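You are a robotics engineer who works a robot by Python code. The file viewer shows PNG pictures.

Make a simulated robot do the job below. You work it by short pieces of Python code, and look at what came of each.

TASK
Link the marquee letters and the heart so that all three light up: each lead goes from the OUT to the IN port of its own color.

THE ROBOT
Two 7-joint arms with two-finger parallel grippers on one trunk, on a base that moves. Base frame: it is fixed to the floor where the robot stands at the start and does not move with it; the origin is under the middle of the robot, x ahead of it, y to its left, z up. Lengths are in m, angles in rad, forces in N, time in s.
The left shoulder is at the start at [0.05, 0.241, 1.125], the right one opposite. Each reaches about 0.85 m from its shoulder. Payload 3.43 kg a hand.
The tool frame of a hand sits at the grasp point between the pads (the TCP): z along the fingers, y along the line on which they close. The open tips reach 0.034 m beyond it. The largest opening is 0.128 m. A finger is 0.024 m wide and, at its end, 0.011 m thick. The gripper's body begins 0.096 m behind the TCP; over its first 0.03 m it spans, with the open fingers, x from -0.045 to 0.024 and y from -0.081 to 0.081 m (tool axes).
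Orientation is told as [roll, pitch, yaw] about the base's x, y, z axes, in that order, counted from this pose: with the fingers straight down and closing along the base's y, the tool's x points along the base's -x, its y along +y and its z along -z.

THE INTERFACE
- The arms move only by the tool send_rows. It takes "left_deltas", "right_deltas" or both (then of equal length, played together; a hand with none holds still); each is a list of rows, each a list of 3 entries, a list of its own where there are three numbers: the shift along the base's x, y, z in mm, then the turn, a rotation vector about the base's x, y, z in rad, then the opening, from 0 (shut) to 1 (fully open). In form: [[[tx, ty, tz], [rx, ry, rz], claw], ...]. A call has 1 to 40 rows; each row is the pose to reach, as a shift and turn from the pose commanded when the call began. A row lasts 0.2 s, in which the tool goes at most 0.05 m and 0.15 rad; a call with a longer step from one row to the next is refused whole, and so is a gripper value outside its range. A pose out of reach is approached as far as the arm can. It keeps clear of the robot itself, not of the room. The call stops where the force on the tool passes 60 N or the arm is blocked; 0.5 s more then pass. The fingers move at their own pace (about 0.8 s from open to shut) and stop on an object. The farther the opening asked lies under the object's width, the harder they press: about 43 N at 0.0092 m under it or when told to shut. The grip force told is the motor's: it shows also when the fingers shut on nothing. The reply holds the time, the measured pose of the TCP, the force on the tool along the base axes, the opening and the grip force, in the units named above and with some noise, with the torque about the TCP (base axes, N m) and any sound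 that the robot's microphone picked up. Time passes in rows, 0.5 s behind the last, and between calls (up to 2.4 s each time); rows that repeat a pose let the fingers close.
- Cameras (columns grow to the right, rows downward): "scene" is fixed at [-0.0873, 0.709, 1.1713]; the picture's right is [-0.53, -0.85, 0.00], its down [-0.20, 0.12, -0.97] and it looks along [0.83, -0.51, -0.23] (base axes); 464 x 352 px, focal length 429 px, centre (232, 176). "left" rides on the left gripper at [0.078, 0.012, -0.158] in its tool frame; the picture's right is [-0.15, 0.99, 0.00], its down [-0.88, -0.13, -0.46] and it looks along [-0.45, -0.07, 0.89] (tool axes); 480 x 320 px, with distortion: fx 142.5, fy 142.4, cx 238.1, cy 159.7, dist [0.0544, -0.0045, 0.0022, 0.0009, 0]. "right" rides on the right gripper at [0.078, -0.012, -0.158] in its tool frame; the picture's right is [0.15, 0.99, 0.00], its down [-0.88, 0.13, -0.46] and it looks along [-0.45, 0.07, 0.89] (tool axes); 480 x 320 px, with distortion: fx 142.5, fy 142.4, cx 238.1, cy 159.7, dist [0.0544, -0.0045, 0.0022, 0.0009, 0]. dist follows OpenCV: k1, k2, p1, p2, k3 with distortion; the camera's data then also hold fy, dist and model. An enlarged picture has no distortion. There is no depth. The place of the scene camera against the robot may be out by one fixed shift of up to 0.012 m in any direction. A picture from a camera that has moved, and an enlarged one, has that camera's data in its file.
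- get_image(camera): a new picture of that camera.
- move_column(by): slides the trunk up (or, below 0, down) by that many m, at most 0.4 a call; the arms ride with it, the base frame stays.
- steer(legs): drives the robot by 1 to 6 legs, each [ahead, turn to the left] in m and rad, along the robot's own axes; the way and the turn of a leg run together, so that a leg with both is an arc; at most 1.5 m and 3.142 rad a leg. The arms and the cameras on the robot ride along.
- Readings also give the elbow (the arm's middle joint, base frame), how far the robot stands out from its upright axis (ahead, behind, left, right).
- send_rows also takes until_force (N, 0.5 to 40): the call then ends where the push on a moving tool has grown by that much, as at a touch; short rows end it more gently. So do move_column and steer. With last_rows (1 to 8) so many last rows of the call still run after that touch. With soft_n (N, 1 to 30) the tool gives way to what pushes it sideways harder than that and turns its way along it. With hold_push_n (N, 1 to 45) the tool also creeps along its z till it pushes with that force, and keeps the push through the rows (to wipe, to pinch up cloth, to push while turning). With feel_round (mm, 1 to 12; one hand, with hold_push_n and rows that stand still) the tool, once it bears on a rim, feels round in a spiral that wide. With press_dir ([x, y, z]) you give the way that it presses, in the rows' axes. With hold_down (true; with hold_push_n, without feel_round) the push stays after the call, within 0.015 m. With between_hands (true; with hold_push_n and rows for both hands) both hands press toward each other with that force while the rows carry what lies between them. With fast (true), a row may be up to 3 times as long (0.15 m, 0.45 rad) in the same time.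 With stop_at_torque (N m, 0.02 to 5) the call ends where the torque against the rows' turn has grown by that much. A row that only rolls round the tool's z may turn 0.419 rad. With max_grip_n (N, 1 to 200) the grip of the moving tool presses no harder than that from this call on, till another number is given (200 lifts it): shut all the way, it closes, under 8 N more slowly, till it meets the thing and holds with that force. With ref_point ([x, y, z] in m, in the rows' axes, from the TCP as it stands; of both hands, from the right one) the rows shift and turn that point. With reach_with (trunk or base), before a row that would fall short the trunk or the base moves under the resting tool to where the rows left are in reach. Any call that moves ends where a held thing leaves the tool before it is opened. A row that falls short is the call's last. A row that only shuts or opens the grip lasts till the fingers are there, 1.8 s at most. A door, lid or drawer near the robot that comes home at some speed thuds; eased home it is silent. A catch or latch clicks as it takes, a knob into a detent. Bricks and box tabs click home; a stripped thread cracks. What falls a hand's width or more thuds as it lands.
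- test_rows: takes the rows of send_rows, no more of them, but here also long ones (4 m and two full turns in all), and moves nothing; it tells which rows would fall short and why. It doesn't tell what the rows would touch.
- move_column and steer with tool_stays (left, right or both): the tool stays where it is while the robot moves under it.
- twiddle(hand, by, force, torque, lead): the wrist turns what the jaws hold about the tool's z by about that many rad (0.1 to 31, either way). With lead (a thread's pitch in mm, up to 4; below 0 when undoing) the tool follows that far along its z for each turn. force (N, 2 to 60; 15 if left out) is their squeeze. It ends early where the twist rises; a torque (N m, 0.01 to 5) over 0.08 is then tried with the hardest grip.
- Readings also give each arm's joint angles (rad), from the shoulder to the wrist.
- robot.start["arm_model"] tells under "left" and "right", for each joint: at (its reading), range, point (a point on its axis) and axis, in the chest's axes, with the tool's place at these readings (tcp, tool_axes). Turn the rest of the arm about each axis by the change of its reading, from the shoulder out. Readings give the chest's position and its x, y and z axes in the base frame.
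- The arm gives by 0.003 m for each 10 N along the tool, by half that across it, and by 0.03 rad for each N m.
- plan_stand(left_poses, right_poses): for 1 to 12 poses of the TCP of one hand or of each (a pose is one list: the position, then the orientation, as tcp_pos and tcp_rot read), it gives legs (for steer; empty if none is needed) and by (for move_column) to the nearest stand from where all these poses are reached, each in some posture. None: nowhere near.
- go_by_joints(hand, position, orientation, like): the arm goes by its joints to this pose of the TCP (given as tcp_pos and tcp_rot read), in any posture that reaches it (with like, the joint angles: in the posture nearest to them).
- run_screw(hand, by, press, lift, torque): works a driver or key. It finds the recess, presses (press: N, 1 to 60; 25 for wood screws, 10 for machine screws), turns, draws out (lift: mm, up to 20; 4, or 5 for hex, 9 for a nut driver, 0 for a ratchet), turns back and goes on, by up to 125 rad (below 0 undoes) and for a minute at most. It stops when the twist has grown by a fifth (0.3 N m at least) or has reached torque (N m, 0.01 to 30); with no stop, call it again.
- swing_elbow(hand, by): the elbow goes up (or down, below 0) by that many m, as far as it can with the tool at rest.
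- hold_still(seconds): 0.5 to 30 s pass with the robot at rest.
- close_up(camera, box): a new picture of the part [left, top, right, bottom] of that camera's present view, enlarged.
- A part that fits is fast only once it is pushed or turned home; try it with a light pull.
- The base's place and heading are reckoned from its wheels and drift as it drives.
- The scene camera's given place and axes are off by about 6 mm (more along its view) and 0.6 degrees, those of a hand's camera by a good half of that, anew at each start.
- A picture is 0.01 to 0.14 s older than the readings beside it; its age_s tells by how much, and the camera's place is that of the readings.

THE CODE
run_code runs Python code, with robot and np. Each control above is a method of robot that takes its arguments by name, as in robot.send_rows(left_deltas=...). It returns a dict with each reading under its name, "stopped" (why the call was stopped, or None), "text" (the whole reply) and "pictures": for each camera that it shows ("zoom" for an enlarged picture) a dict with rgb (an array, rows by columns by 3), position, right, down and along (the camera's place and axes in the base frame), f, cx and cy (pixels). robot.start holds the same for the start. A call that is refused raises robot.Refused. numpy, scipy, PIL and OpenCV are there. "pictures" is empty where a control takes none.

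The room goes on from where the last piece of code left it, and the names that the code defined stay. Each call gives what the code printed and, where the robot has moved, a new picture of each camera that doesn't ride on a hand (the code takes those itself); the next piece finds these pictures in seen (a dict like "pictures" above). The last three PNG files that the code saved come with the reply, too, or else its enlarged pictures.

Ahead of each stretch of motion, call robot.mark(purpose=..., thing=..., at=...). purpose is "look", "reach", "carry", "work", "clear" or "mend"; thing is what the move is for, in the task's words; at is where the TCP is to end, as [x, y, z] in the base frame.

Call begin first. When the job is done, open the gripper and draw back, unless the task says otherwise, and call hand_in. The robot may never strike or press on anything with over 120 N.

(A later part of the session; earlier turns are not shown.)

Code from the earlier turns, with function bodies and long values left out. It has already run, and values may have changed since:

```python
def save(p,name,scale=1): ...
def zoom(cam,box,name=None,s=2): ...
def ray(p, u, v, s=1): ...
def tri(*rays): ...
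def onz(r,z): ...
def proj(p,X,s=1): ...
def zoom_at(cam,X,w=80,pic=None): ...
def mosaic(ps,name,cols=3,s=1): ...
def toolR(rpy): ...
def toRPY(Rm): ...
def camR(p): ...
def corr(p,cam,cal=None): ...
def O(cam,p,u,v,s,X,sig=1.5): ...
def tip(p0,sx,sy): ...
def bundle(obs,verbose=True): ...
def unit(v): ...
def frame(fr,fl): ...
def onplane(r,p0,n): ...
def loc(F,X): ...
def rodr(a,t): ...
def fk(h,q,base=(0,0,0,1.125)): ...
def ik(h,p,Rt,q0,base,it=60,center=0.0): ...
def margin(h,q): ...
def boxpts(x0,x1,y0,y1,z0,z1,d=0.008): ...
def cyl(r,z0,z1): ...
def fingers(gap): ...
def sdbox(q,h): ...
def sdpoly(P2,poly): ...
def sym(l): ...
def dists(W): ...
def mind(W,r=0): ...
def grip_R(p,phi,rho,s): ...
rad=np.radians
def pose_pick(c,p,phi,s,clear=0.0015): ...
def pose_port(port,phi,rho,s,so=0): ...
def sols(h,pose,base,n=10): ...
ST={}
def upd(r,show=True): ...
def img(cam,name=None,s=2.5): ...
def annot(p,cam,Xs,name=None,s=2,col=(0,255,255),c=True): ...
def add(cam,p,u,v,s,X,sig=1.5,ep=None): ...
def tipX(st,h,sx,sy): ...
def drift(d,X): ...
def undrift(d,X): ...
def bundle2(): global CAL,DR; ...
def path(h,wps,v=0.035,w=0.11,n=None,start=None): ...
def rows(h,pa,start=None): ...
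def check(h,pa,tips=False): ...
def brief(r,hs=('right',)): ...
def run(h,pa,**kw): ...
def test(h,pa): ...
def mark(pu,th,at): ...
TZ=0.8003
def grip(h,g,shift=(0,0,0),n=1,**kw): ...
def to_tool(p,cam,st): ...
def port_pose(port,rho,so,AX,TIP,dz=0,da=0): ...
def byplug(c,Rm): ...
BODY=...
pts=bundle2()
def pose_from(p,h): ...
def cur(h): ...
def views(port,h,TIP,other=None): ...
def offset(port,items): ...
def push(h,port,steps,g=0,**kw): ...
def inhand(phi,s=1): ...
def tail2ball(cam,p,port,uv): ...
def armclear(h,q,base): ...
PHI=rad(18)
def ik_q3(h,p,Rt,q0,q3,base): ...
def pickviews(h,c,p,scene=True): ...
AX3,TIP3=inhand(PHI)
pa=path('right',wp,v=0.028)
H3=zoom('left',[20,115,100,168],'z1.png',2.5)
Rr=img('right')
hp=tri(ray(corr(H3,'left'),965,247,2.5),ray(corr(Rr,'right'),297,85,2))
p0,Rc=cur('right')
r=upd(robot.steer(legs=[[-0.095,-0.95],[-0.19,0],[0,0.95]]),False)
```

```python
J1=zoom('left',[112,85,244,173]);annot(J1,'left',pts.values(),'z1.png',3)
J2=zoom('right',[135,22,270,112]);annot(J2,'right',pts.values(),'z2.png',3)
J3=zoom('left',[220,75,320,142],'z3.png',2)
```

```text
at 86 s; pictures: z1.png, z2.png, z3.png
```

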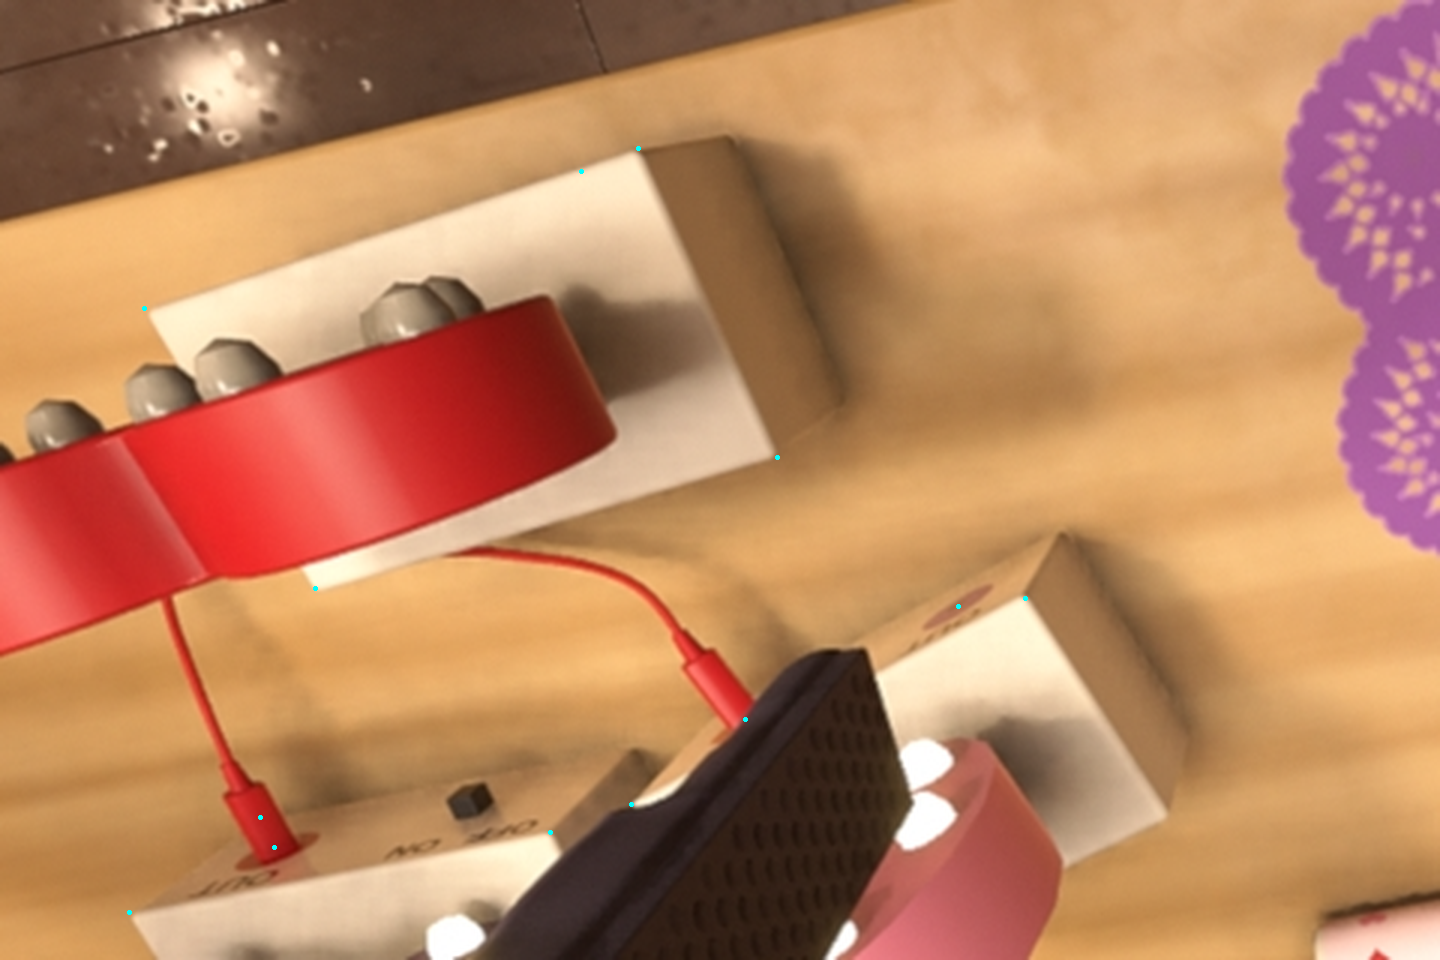

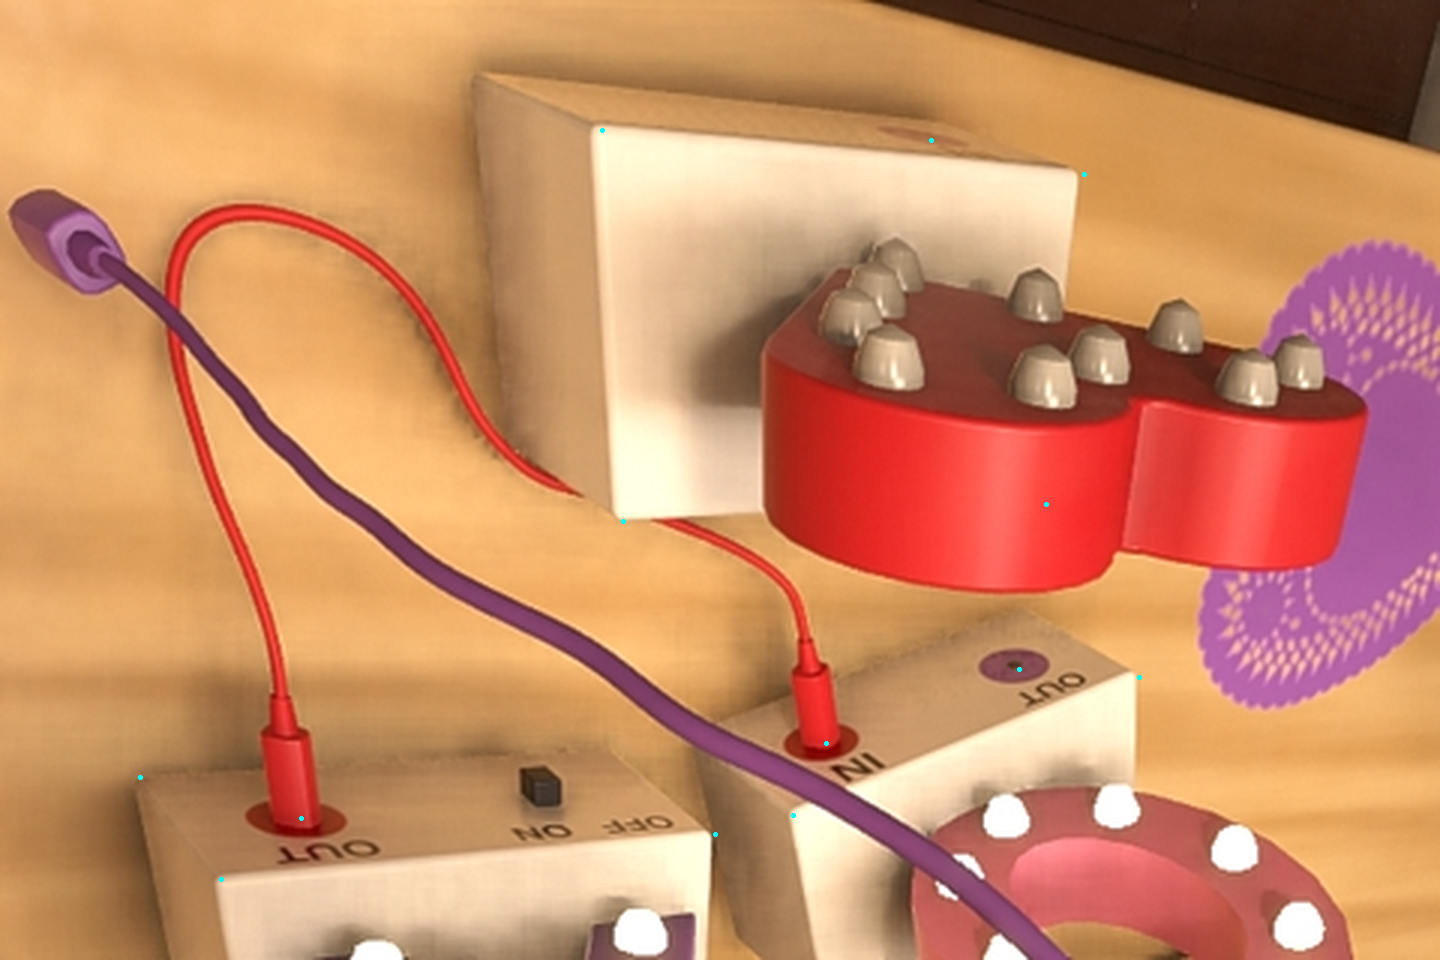

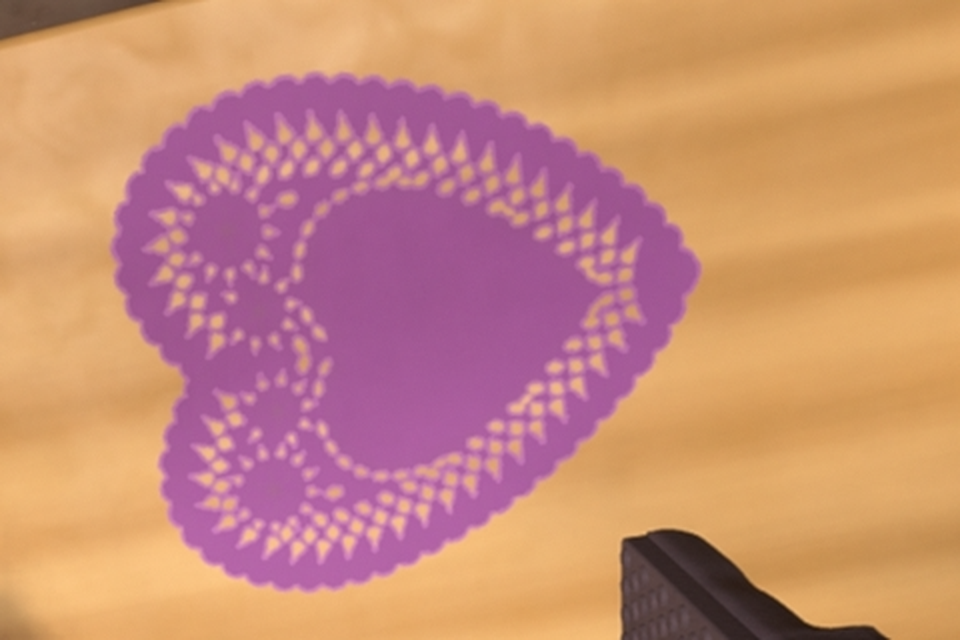

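```python
EP=2
for n,b in[('Htfr',(147,312)),('Htfl',(640,150)),('Htbl',(776,456)),('Htbr',(317,590)),('Otfl',(1025,597)),('Oo',(958,607)),('Xtfr',(130,914)),('Xtfl',(550,831))]: add('left',J1,*b,3,n,2.5)
for n,b in[('Htfr',(595,126)),('Htfl',(1080,171)),('Htbr',(616,520)),('Otfl',(1136,674)),('Oo',(1014,665)),('Xtfr',(217,879)),('Xtfl',(712,832)),('Otfr',(790,812))]: add('right',J2,*b,3,n,2.5)
pts=bundle2();print(pts['Hi'],pts['Oo'])
FH=frame(pts['Htfr'],pts['Htfl']);FX=frame(pts['Xtfr'],pts['Xtfl']);FO=frame(pts['Otfr'],pts['Otfl']);FR=dict(H=FH,O=FO,X=FX)
PN={'Xo':FX['n'],'Oi':FO['n'],'Oo':FO['n'],'Hi':FH['n']};print({k:np.degrees(np.arctan2(v[1],v[0])) for k,v in PN.items()})
print([onz(ray(corr(J3,'left'),*uv,2),TZ) for uv in[(112,245),(186,378),(160,475),(200,555),(310,590)]])
base2=(0.082,0.429,-0.002,1.195)
Rr_=grip_R([np.cos(.55),np.sin(.55),0],PHI,0,1)
poses=[('ready',(np.array([.54,.88,1.0]),Rr_)),('pick',pose_pick([.58,.71],[np.cos(.6),np.sin(.6),0],PHI,1)),('Oo',port_pose('Oo',rad(-47),0.006,AX3,TIP3))]
for n,pose in poses:
  for fam,q0,q3s in(('B',[-.6,2.3,0,1.8,1.5,-1,1.5],(0.7,0.3,-.1,-.5)),('A',[.8,.7,0,1.8,1.5,-1.5,-1.0],(-2.2,-1.8,-1.4,-1,-.6,-.2))):
    for q3 in q3s:
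        q,e=ik_q3('left',*pose,q0,q3,base2)
        if e<.002:print(n,fam,np.round(q,2),round(margin('left',q),2),np.round(fk('left',q,base2)[2][3],2))
```

```text
rms 0.525903108640448 max 1.7692831656164287 ('right', 312, 202) ft [-0.      0.0011 -0.0001] drift [array([-0.0023,  0.009 ,  0.0008]), array([-0.0001,  0.0007, -0.0019]), array([0., 0., 0.])] {'scene': array([ 0.0081, -0.0071,  0.0074,  0.0014, -0.0052,  0.0072]), 'left': array([ 0.0001,  0.0031, -0.0025,  0.0022, -0.0053, -0.0033]), 'right': array([-0.0006, -0.0005,  0.0029,  0.003 ,  0.0028, -0.0058])}
[0.4737 0.54   0.8387] [0.6235 0.6173 0.8388]
{'Xo': np.float64(3.5706550932265415), 'Oi': np.float64(19.4134838106515), 'Oo': np.float64(19.4134838106515), 'Hi': np.float64(7.563801518610242)}
[array([0.5073, 0.7477, 0.8003]), array([0.558 , 0.7679, 0.8003]), array([0.5931, 0.7525, 0.8003]), array([0.6274, 0.7637, 0.8003]), array([0.6484, 0.8062, 0.8003])]
ready B [-0.73  1.83  0.7   1.9   1.46 -1.31  1.1 ] 0.42 [0.21 0.97 1.25]
ready B [-0.46  2.    0.3   1.9   1.59 -1.12  1.11] 0.57 [0.21 0.95 1.31]
ready B [-0.39  2.44 -0.1   1.9   1.99 -0.67  0.98] 0.12 [0.24 0.87 1.41]
ready A [ 2.21  1.36 -2.2   1.9   1.41 -1.38  1.09] 0.37 [0.21 0.97 1.23]
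ready A [ 1.86  1.39 -1.8   1.9   1.36 -1.45  1.07] 0.55 [0.21 0.97 1.21]
ready A [ 1.5   1.39 -1.4   1.9   1.32 -1.52  1.06] 0.49 [0.21 0.97 1.19]
ready A [ 1.15  1.36 -1.    1.9   1.27 -1.59  1.04] 0.42 [0.21 0.97 1.17]
ready A [ 0.82  1.29 -0.6   1.9   1.19 -1.7   1.  ] 0.31 [0.22 0.96 1.14]
ready A [ 0.58  1.07 -0.2   1.9   0.99 -1.91  0.88] 0.09 [0.23 0.94 1.08]
pick A [ 1.71  0.78 -2.2   1.84  1.17 -1.09  1.82] 0.37 [0.36 0.88 1.22]
pick A [ 1.41  0.87 -1.8   1.84  1.04 -1.29  1.71] 0.67 [0.34 0.89 1.16]
pick A [ 1.1   0.88 -1.4   1.84  0.92 -1.46  1.59] 0.54 [0.32 0.9  1.1 ]
pick A [ 0.8   0.8  -1.    1.84  0.75 -1.63  1.44] 0.38 [0.3  0.88 1.04]
pick A [ 0.53  0.6  -0.6   1.84  0.5  -1.8   1.2 ] 0.2 [0.28 0.83 0.98]
pick A [ 0.36  0.22 -0.2   1.84  0.07 -1.92  0.78] 0.08 [0.26 0.73 0.92]
Oo B [ 0.08  0.53 -0.1   1.93  1.   -1.16  0.74] 0.58 [0.17 0.82 0.93]
Oo B [ 0.24  0.91 -0.5   1.93  1.15 -0.79  0.97] 0.58 [0.2  0.91 1.01]
Oo A [ 1.57  1.1  -2.2   1.93  0.76 -0.14  1.91] 0.37 [0.29 0.94 1.18]
Oo A [ 1.24  1.16 -1.8   1.93  1.1  -0.27  1.45] 0.58 [0.27 0.95 1.15]
Oo A [ 0.91  1.17 -1.4   1.93  1.18 -0.39  1.28] 0.58 [0.25 0.95 1.11]
Oo A [ 0.59  1.11 -1.    1.93  1.19 -0.53  1.15] 0.58 [0.23 0.94 1.07]
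Oo A [ 0.3   0.97 -0.6   1.93  1.16 -0.73  1.01] 0.58 [0.2  0.92 1.02]
Oo A [ 0.1   0.65 -0.2   1.93  1.05 -1.05  0.81] 0.58 [0.18 0.85 0.95]
at 86 s; pictures: none, as the robot has not moved
```

```python
pready=np.array([.58,.87,1.02])
qr,e=ik_q3('left',pready,Rr_,[1.3,1.2,-1.3,1.8,1.3,-1.5,1.0],-1.3,base2);print(qr,e)
ql=np.array(ST['left_joint angles'])
for t in np.linspace(0,1,9):
    q=ql*(1-t)+qr*t;x,Rm,ps,_=fk('left',q,base2);print(x,Rm[:,2],ps[3],mind(np.r_[BODY,fingers(.128)]@Rm.T+x))
pH,RH=port_pose('Hi',rad(42),0.006,AX3,TIP3)
wpA=[(byplug(c,RH),RH,0) for c in([.475,.40,1.235],[.465,.56,1.23],[.52,.68,1.22],[.62,.705,1.195])]
pa=path('right',wpA,v=0.022);check('right',pa);test('right',pa)
```

```text
[ 1.4772  1.2459 -1.3     1.7543  1.302  -1.5957  1.0279] 3.3771841632470272e-12
[0.5424 0.7691 1.1858] [-0.0002 -0.0001 -1.    ] [0.2643 0.8775 1.385 ] (0.1585, 'Os')
[0.5156 0.8714 1.1957] [ 0.0792  0.0645 -0.9948] [0.2058 0.9103 1.3779] (0.2344, 'Os')
[0.4793 0.9481 1.1791] [ 0.1144  0.0837 -0.9899] [0.1582 0.9377 1.3506] (0.2997, 'Os')
[0.4516 0.9931 1.1393] [ 0.1264  0.0657 -0.9898] [0.1284 0.9588 1.3096] (0.3022, 'T')
[0.4444 1.006  1.0886] [ 0.1296  0.0311 -0.9911] [0.1201 0.9729 1.2632] (0.2498, 'T')
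[0.4602 0.9914 1.0422] [ 0.1332  0.0052 -0.9911] [0.1334 0.9797 1.2207] (0.2008, 'T')
[0.4938 0.9575 1.0122] [ 0.1475  0.0113 -0.989 ] [0.1643 0.9791 1.1907] (0.1701, 'T')
[0.5365 0.914  1.0045] [ 0.1866  0.0631 -0.9804] [0.2061 0.9715 1.1793] (0.1639, 'T')
[0.58 0.87 1.02] [ 0.2634  0.1615 -0.9511] [0.2502 0.9575 1.1893] (0.1516, 'Os')
right rows 27 min clearance (0.1626, 'Os') at row 26 end (0.1626, 'Os')
every row is in reach
at 88 s; pictures: scene
```

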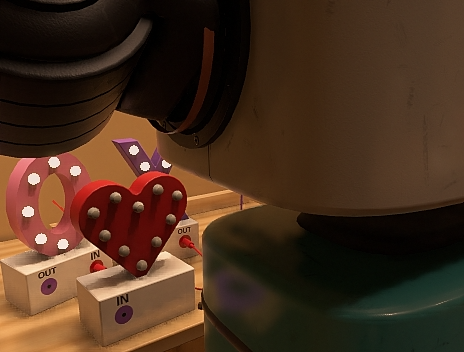

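```python
pready=np.array([.58,.89,1.02])
qr,e=ik_q3('left',pready,Rr_,qr,-1.3,base2)
mark('reach','free plug of the purple lead',pready)
r=upd(robot.go_by_joints(hand='left',position=[float(x) for x in pready],orientation=[float(x) for x in toRPY(Rr_)],like=[float(x) for x in qr]),False);brief(r,('left',))
assert r['stopped'] is None
pH,RH=port_pose('Hi',rad(52),0.006,AX3,TIP3)
p0,Rc=cur('right')
wpA=[(byplug(c,Rm),Rm,0) for c,Rm in(([.475,.40,1.235],Rc),([.465,.56,1.23],Rc),([.53,.69,1.215],RH),([.655,.72,1.18],RH))]
pa=path('right',wpA,v=0.022);check('right',pa);tr=robot.test_rows(right_deltas=rows('right',pa))['text'];print(tr)
assert tr.startswith('every')
mark('carry','purple lead',pa[-1][0])
run('right',pa)
L5=img('left','z1.png',2.5);R5=img('right','z2.png',2.5)
```

```text
t 92.7 stopped: None []
left ('tcp_pos', [0.5791, 0.8906, 1.0205]) ('tcp_rot', [-0.002, -0.308, 0.551]) ('ft_force', [0.4, 0.1, 0.1]) ('torque', [-0.01, -0.01, 0.0]) ('finger_gap', 0.1279) ('grasp_force', 0.1) ('joint angles', [1.403, 1.264, -1.21, 1.714, 1.292, -1.599, 0.958]) ('elbow', [0.246, 0.9595, 1.186]) chest [0.0819, 0.429, 1.1957]
right rows 29 min clearance (0.1422, 'Os') at row 28 end (0.1422, 'Os')
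every row is in reach
t 99.0 stopped: None ["right joints allow a turn about the tool's z of: [1.92, -3.84]"]
right ('tcp_pos', [0.6489, 0.694, 1.2011]) ('tcp_rot', [0.937, -0.188, -0.122]) ('ft_force', [-0.1, 0.0, -0.8]) ('torque', [-0.05, -0.05, 0.01]) ('finger_gap', 0.0114) ('grasp_force', 43.2) ('joint angles', [1.669, -0.281, -1.068, 0.717, 1.59, -1.054, 0.962]) ('elbow', [0.4254, 0.2924, 1.2311]) chest [0.083, 0.4294, 1.194]
at 100 s; pictures: scene, z1.png, z2.png
```

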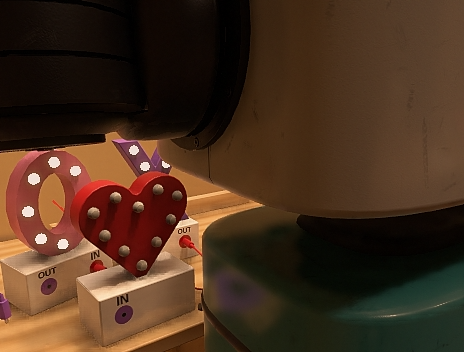

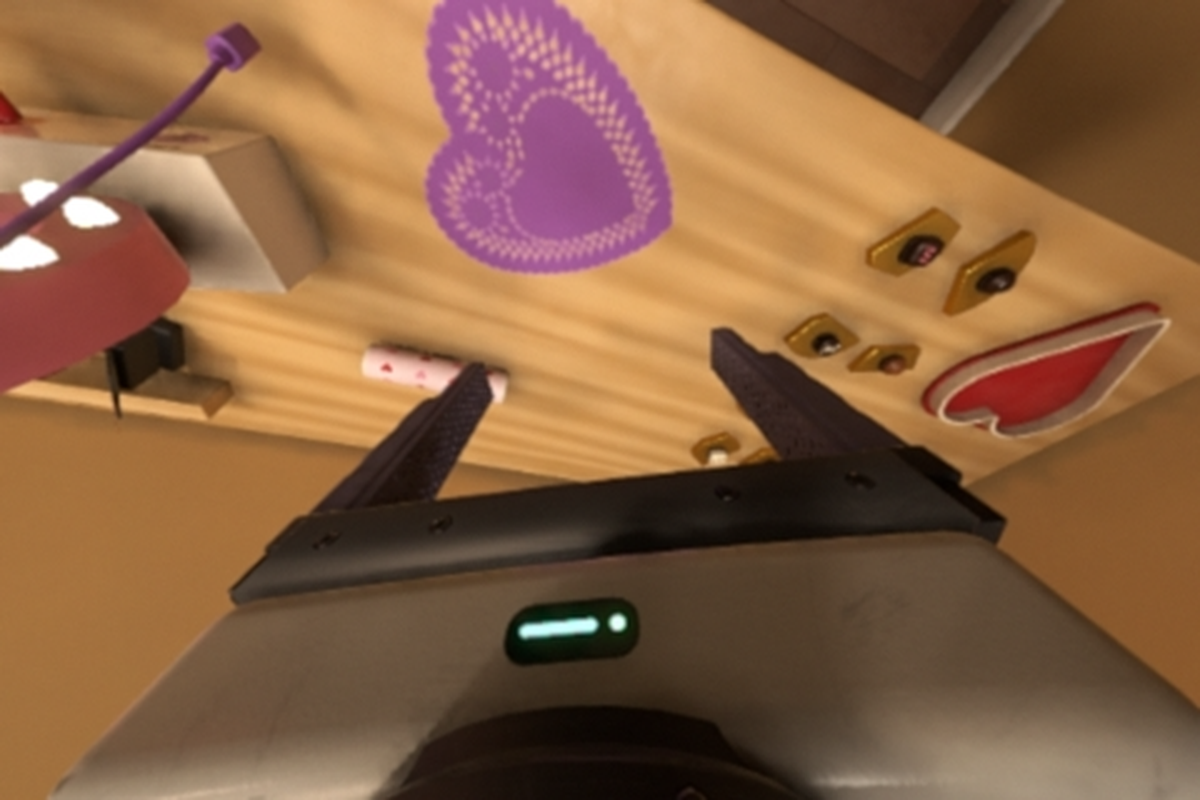

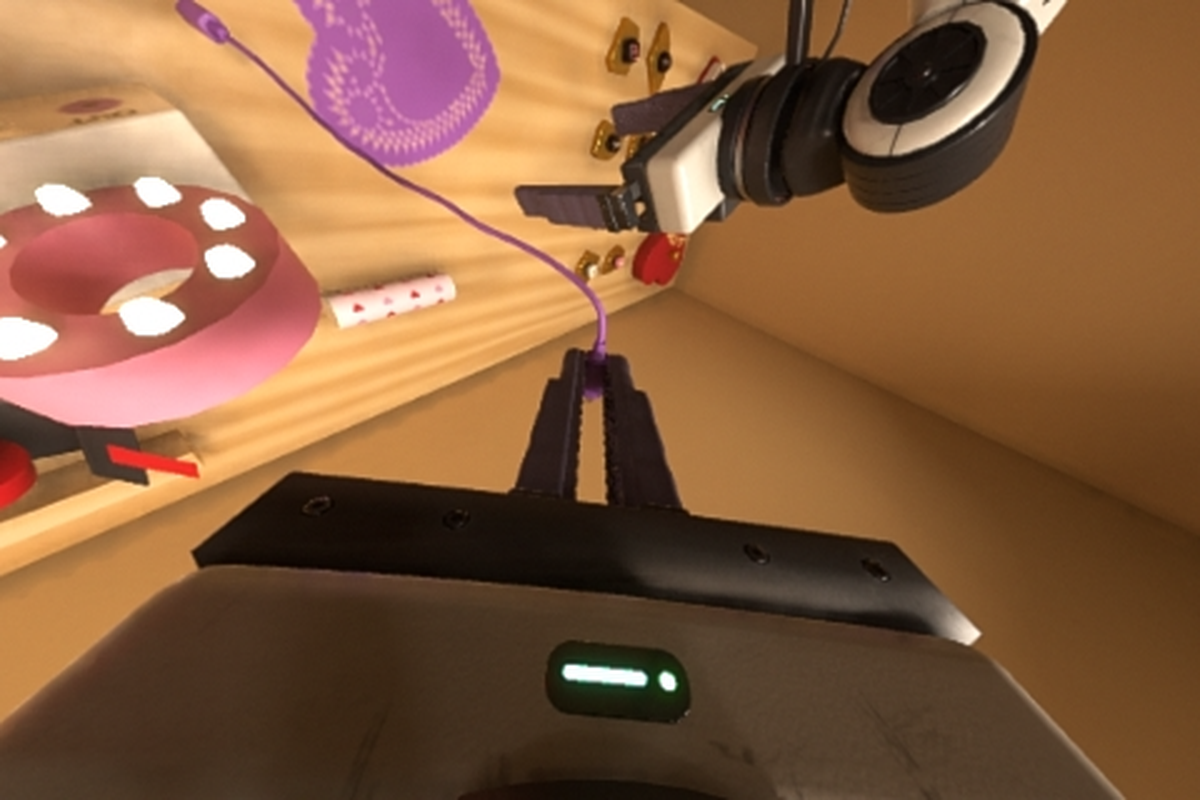

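```python
K1=zoom('left',[40,0,190,100],'z1.png',2);K2=zoom('right',[30,0,180,100],'z2.png',2)
wpB=[(byplug(c,RH),RH,0) for c in([.645,.722,1.145],[.56,.71,1.085],[.46,.66,1.03],[.425,.59,.94])]+[(pH-PN['Hi']*0.012+[0,0,0.004],RH,0),(pH,RH,0)]
pa=path('right',wpB,v=0.022);print(check('right',pa,True));test('right',pa)
q=np.array(ST['right_joint angles'])
for p,Rm,g in pa[::3]:
    q,e=ik('right',p,Rm,q,base2);print(armclear('right',q,base2),round(np.linalg.norm(p+Rm@[0,0,.032]-[.59,.71,.8]),3))
```

```text
right rows 26 min clearance (0.0194, 'Hb') at row 25 end (0.0194, 'Hb')
[(0.1351, 'Os'), (0.1236, 'Os'), (0.1109, 'Os'), (0.1015, 'Os'), (0.0951, 'Os'), (0.0944, 'Os'), (0.0852, 'Hs'), (0.0746, 'Hs'), (0.0646, 'Hs'), (0.0573, 'Hs'), (0.0527, 'Hs'), (0.0474, 'Hs'), (0.0441, 'Hs'), (0.0428, 'Hs'), (0.0381, 'Hs'), (0.0394, 'Hs'), (0.0439, 'Hs'), (0.0471, 'Hs'), (0.0506, 'Hs'), (0.0504, 'Hb'), (0.0376, 'Hb'), (0.034, 'Hb'), (0.0338, 'Hb'), (0.0324, 'Hb'), (0.0273, 'T'), (0.0194, 'Hb')]
every row is in reach
((0.2047, 'Hs'), (0.198, 'Hs')) 0.379
((0.191, 'Hs'), (0.1675, 'Hs')) 0.329
((0.2003, 'Hs'), (0.1477, 'Hs')) 0.293
((0.2158, 'Hs'), (0.1355, 'Hs')) 0.274
((0.2343, 'Hs'), (0.1334, 'Hs')) 0.27
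((0.2522, 'T'), (0.1238, 'Hs')) 0.259
((0.2276, 'T'), (0.1139, 'Hs')) 0.248
((0.218, 'T'), (0.1075, 'Hs')) 0.241
((0.216, 'T'), (0.1035, 'Hs')) 0.237
at 103 s; pictures: scene, z1.png, z2.png
```

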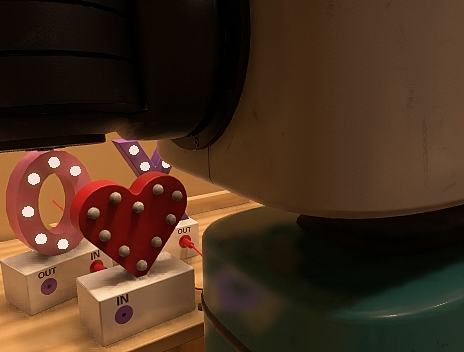

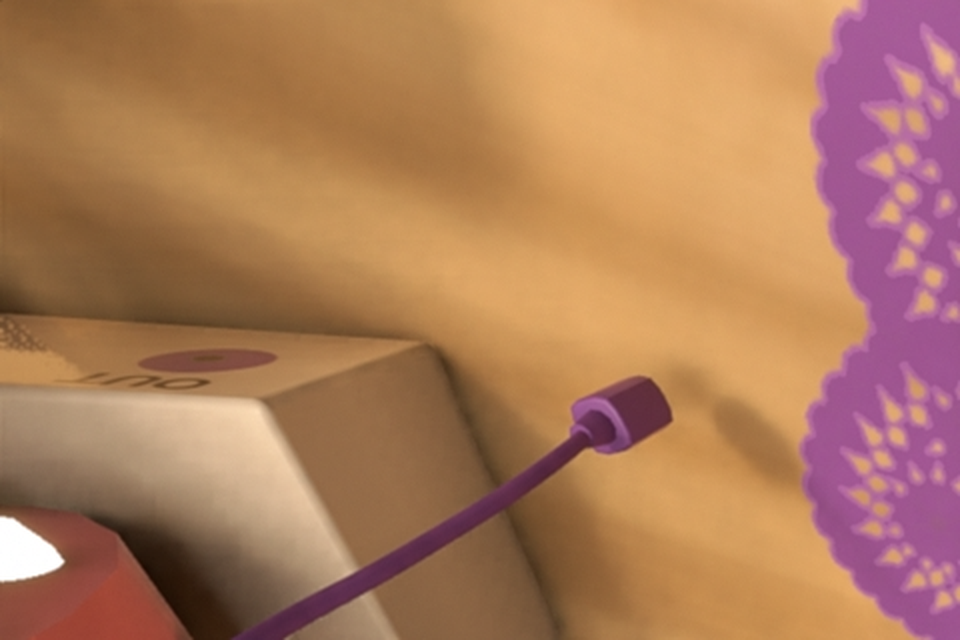

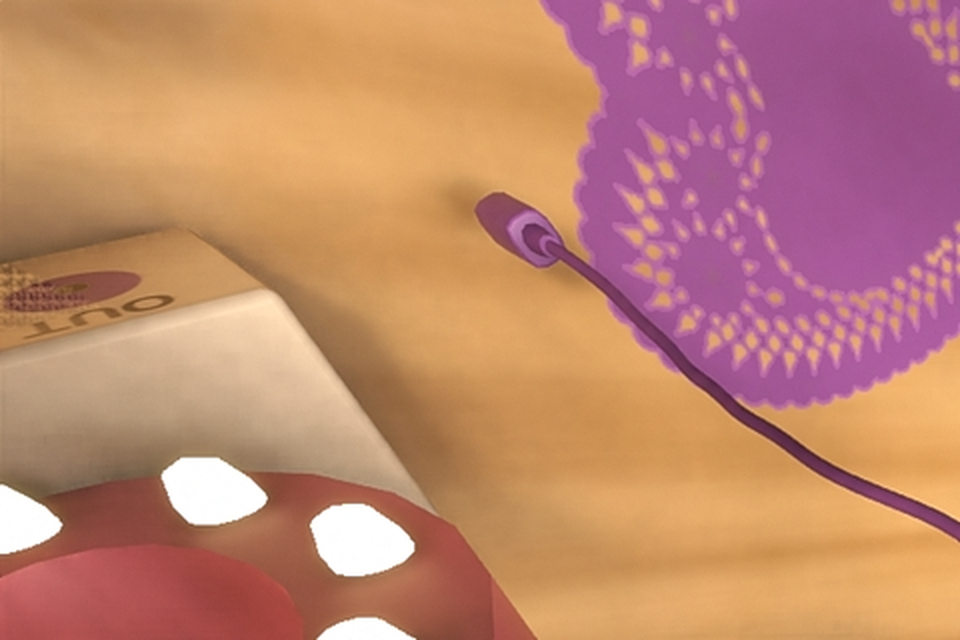

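```python
print(tri(ray(corr(K1,'left'),628,413,2),ray(corr(K2,'right'),517,228,2)))
wpB=[(byplug(c,RH),RH,0) for c in([.628,.72,1.152],[.545,.71,1.112],[.455,.665,1.05],[.432,.60,.96])]
pa=path('right',wpB,v=0.02);check('right',pa,True)
mark('carry','purple lead to the IN port of the heart',pH)
run('right',pa)
L5=img('left','z1.png',2.5);R5=img('right','z2.png',2.5);zoom('scene',[0,160,250,350],'z3.png',2);
```

```text
(array([0.5943, 0.7183, 0.8425]), array([0.0012, 0.0012]))
right rows 21 min clearance (0.0417, 'Hs') at row 20 end (0.0417, 'Hs')
t 107.5 stopped: None ["right joints allow a turn about the tool's z of: [1.92, -4.712]"]
right ('tcp_pos', [0.4258, 0.5748, 0.9791]) ('tcp_rot', [0.928, -0.19, -0.118]) ('ft_force', [0.4, -0.4, -0.2]) ('torque', [0.0, -0.01, -0.01]) ('finger_gap', 0.0114) ('grasp_force', 43.2) ('joint angles', [1.213, 0.375, -1.525, 2.143, 0.773, -0.836, 1.925]) ('elbow', [0.4116, 0.092, 1.0931]) chest [0.0813, 0.4294, 1.1953]
at 107 s; pictures: scene, z1.png, z2.png, z3.png
```

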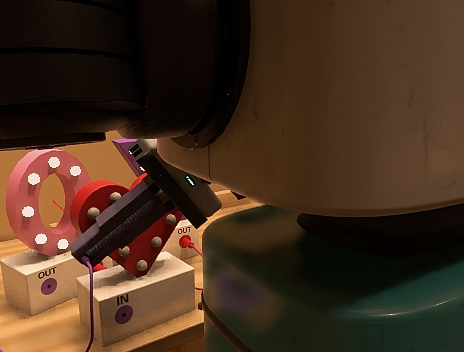

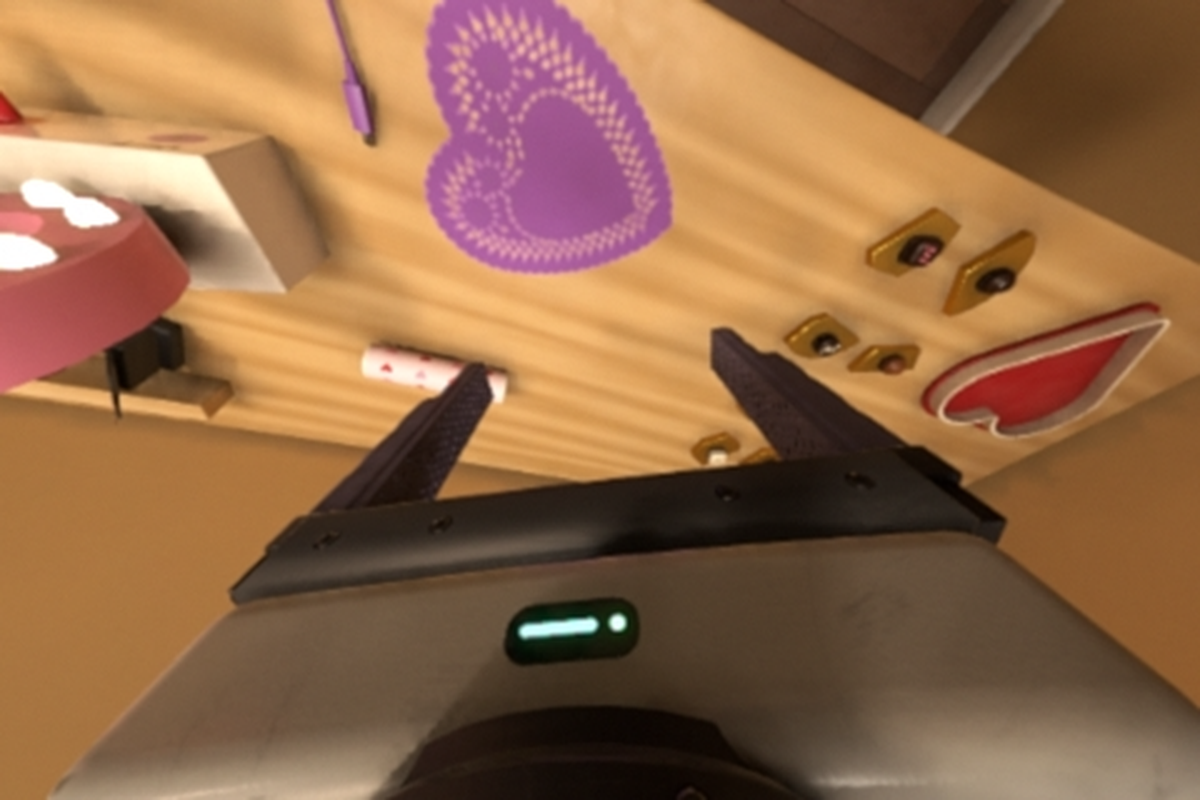

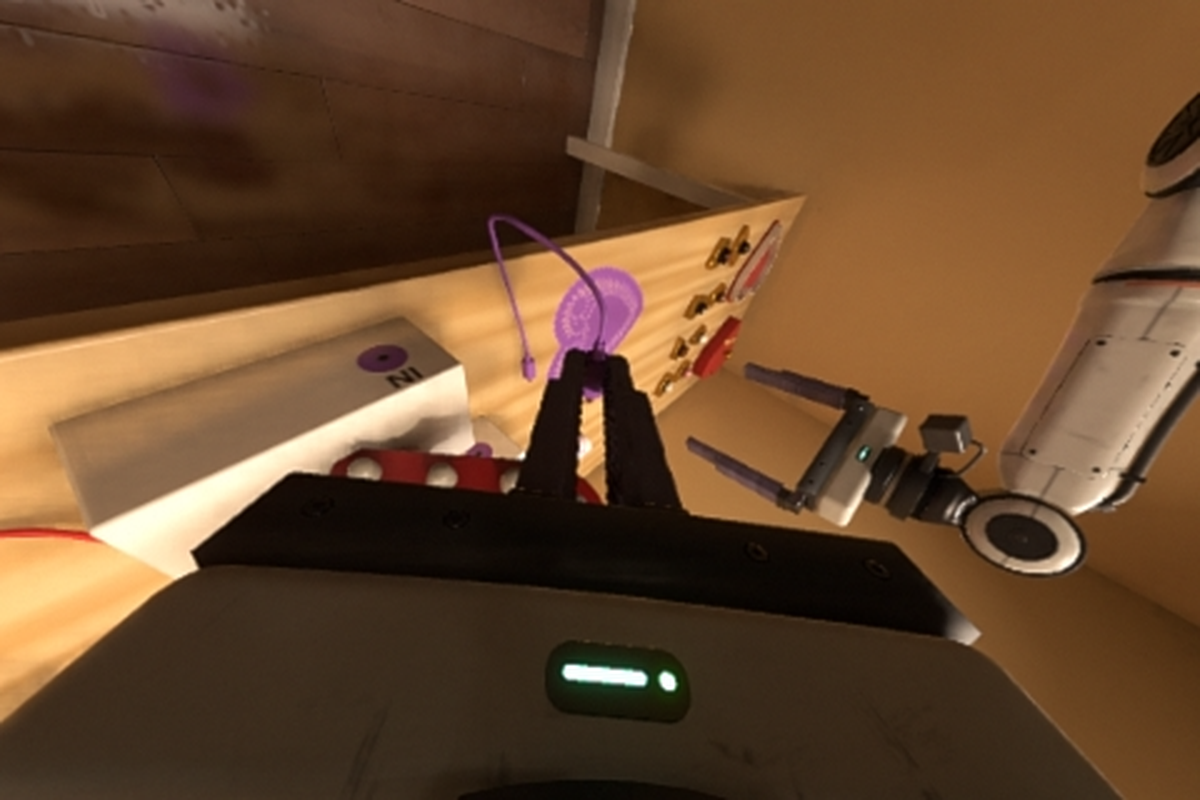

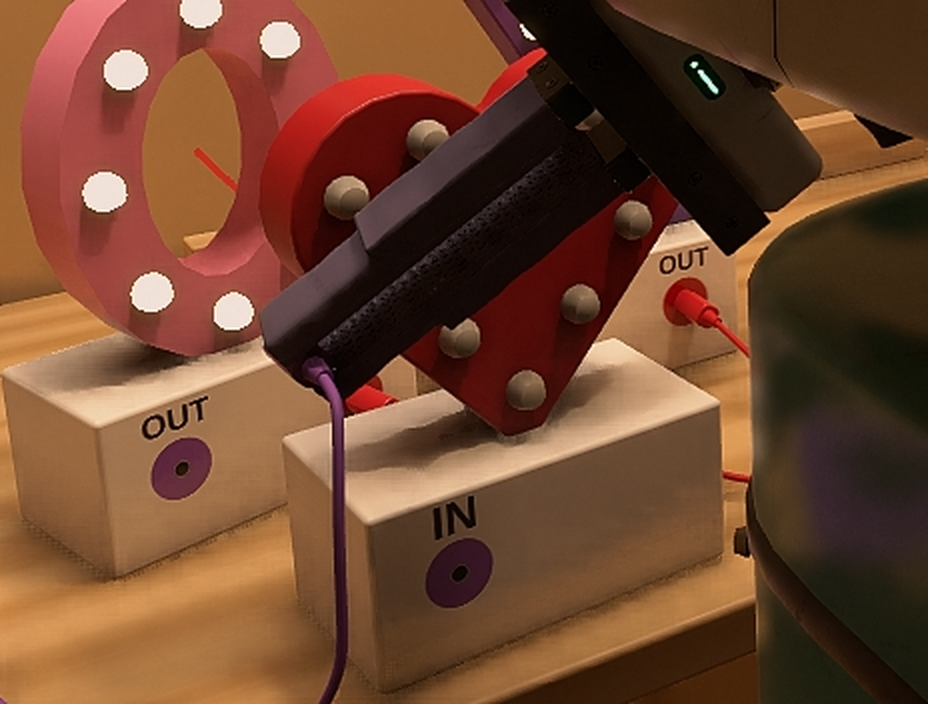

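```python
M1=zoom_at('right',pts['Hi'],80);annot(M1,'right',[pts['Hi'],pts['Htfl']],'z3.png',2.5)
pa=path('right',[(pH-PN['Hi']*0.014+[0,0.004,0.012],RH,0),(pH,RH,0)],v=0.02);check('right',pa,True)
run('right',pa)
V=views('Hi','right',TIP3)
```

```text
right rows 10 min clearance (0.0194, 'Hb') at row 9 end (0.0194, 'Hb')
t 109.9 stopped: None ["right joints allow a turn about the tool's z of: [2.269, -6.283]"]
right ('tcp_pos', [0.4366, 0.5115, 0.8579]) ('tcp_rot', [0.928, -0.19, -0.118]) ('ft_force', [0.4, 0.1, -0.6]) ('torque', [-0.01, 0.02, 0.04]) ('finger_gap', 0.0114) ('grasp_force', 43.0) ('joint angles', [1.002, 0.585, -1.676, 2.04, 0.607, -0.524, 1.763]) ('elbow', [0.3597, 0.0342, 1.049]) chest [0.0817, 0.4288, 1.197]
tip-port n,a,z mm [-5.7 -0.3  0.9]
at 110 s; pictures: scene, z3.png, z1.png, z2.png
```

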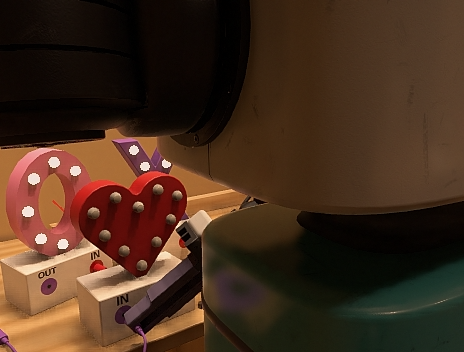

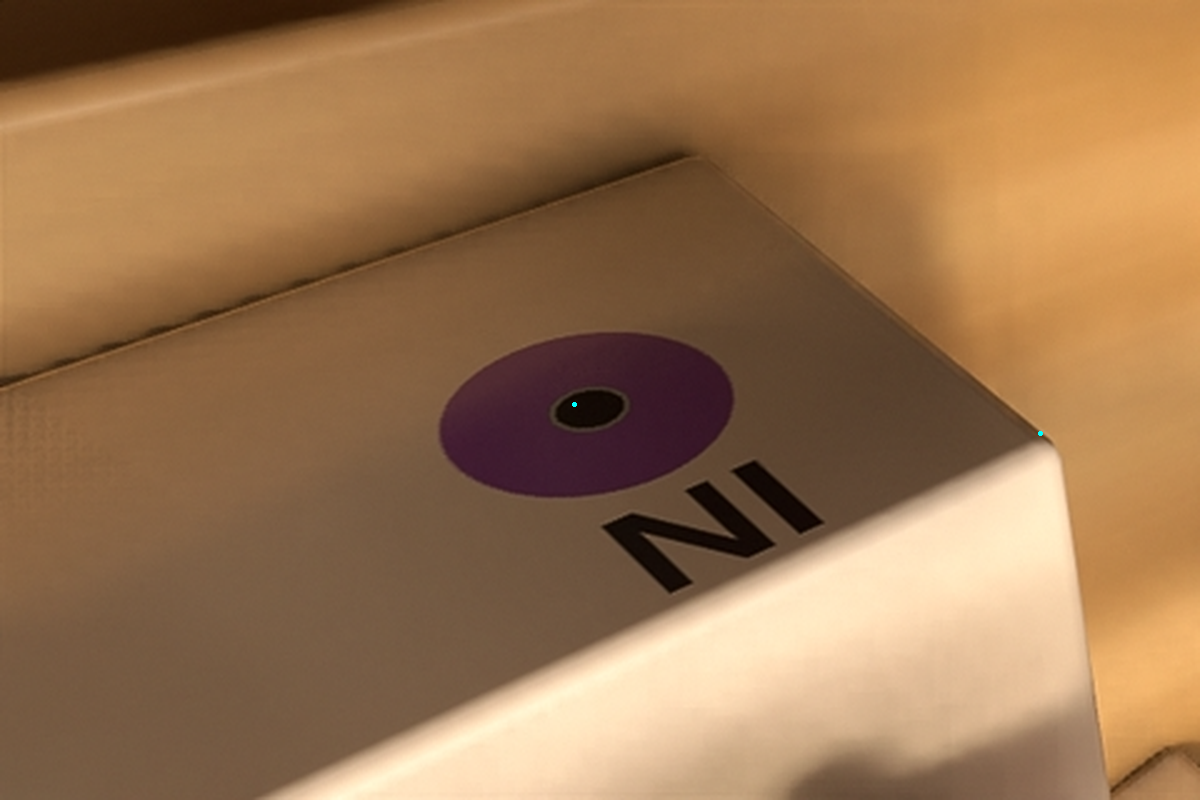

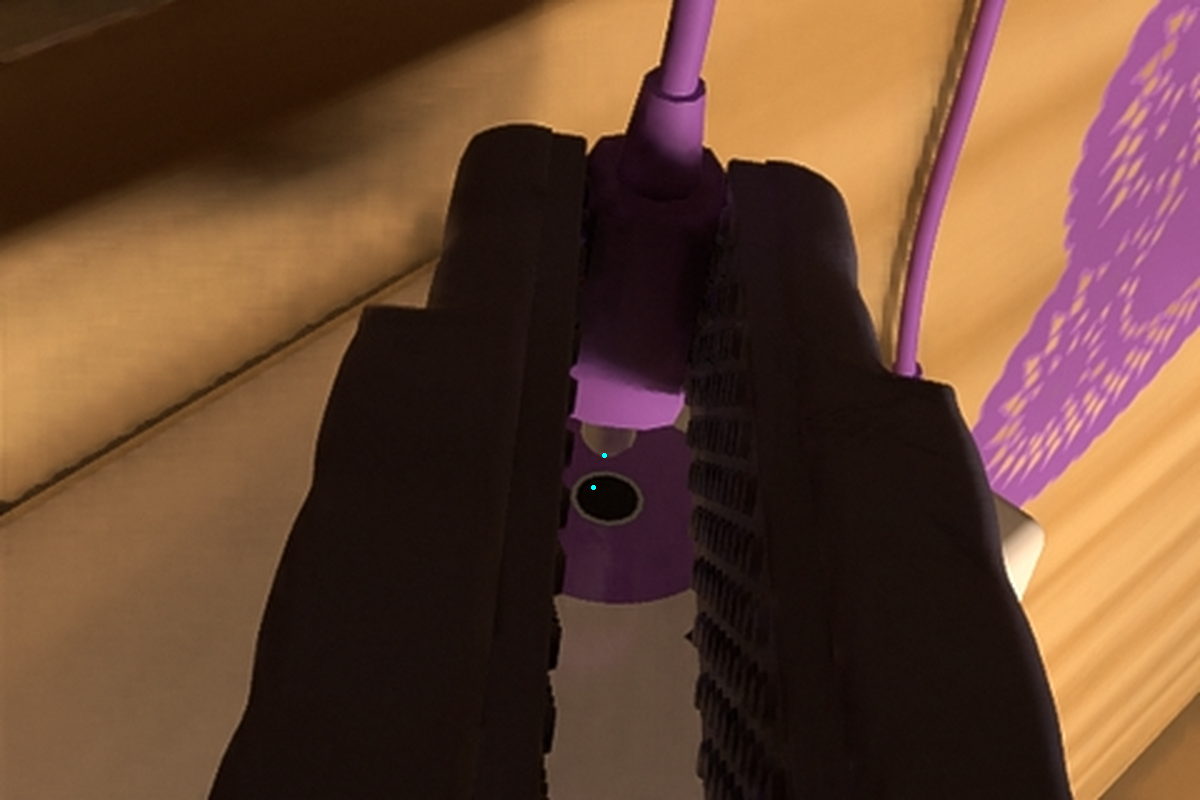

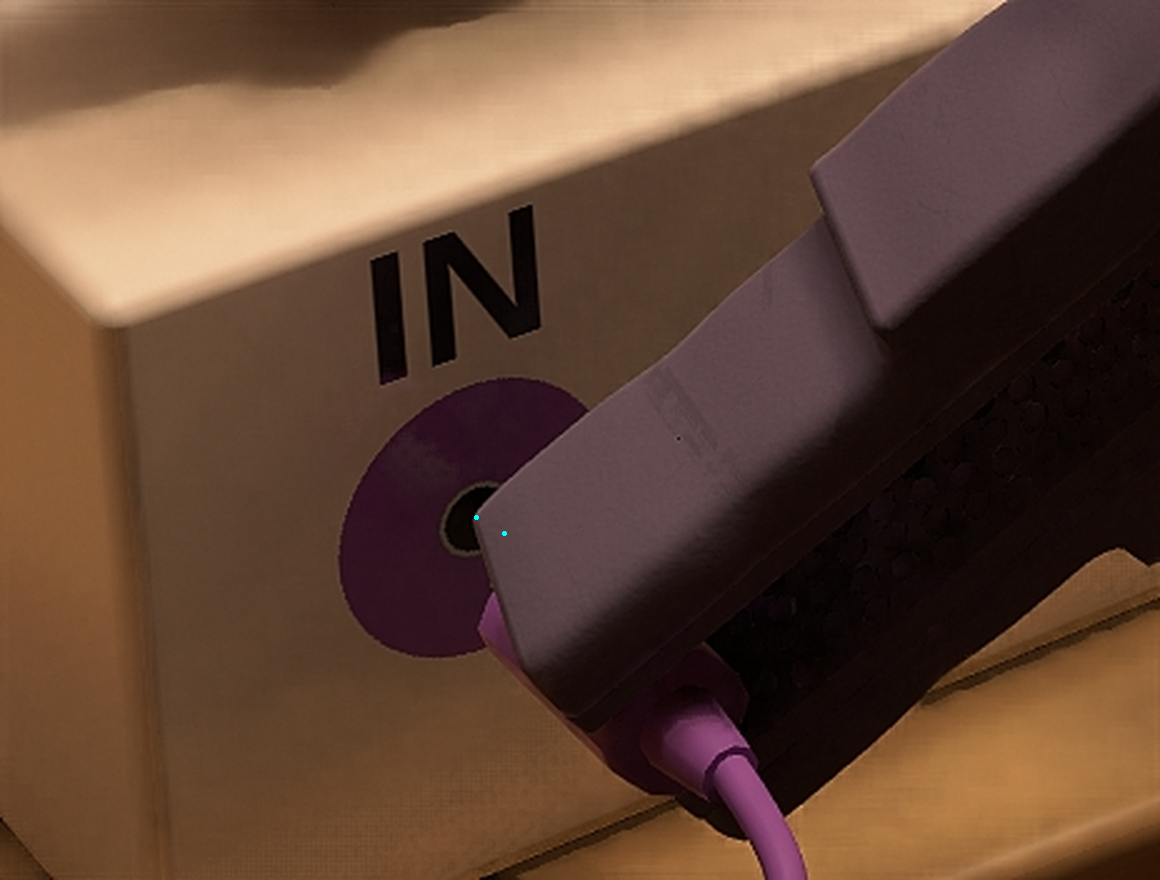

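```python
print(tail2ball('right',V['right'],'Hi',(677,86)),tail2ball('scene',V['scene'],'Hi',(731,774)))
x=offset('Hi',[('right',V['right'],(609,430),(608,497),2),('scene',V['scene'],tail2ball('scene',V['scene'],'Hi',(731,774)),(476,517),4)])
```

```text
[612.9861 431.3456] [519.3293 574.0451]
ball centre - hole (n,a,z) mm [-8.9415  0.0115 -1.5062] res [-0.3194 -0.5155 -0.3326 -1.0594] sd [0.3878 0.2727 0.2619]
at 110 s; pictures: none, as the robot has not moved
```

```python
mark('work','purple lead plug into the IN port of the heart',pH+PN['Hi']*0.0155)
push('right','Hi',[(d,0,1.4) for d in(2,4.5,7,9,11,13,15,17,19,21,22.5,22.5,22.5)],until_force=18)
V=views('Hi','right',TIP3)
N1=zoom('left',[100,0,200,67],'z3.png',2.5)
```

```text
t 112.6 stopped: None ["right joints allow a turn about the tool's z of: [2.269, -6.283]", 'heard: snap']
right ('tcp_pos', [0.4525, 0.513, 0.8583]) ('tcp_rot', [0.936, -0.182, -0.113]) ('ft_force', [-10.5, -4.4, 3.1]) ('torque', [-0.02, 0.1, 0.14]) ('finger_gap', 0.0114) ('grasp_force', 42.8) ('joint angles', [1.077, 0.567, -1.719, 1.984, 0.686, -0.464, 1.747]) ('elbow', [0.372, 0.0399, 1.0633]) chest [0.0819, 0.4298, 1.1947]
force n,a,z [-10.9878  -2.9796   3.1   ]
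tip-port n,a,z mm [10.7 -0.9  1.1]
at 113 s; pictures: scene, z1.png, z2.png, z3.png
```

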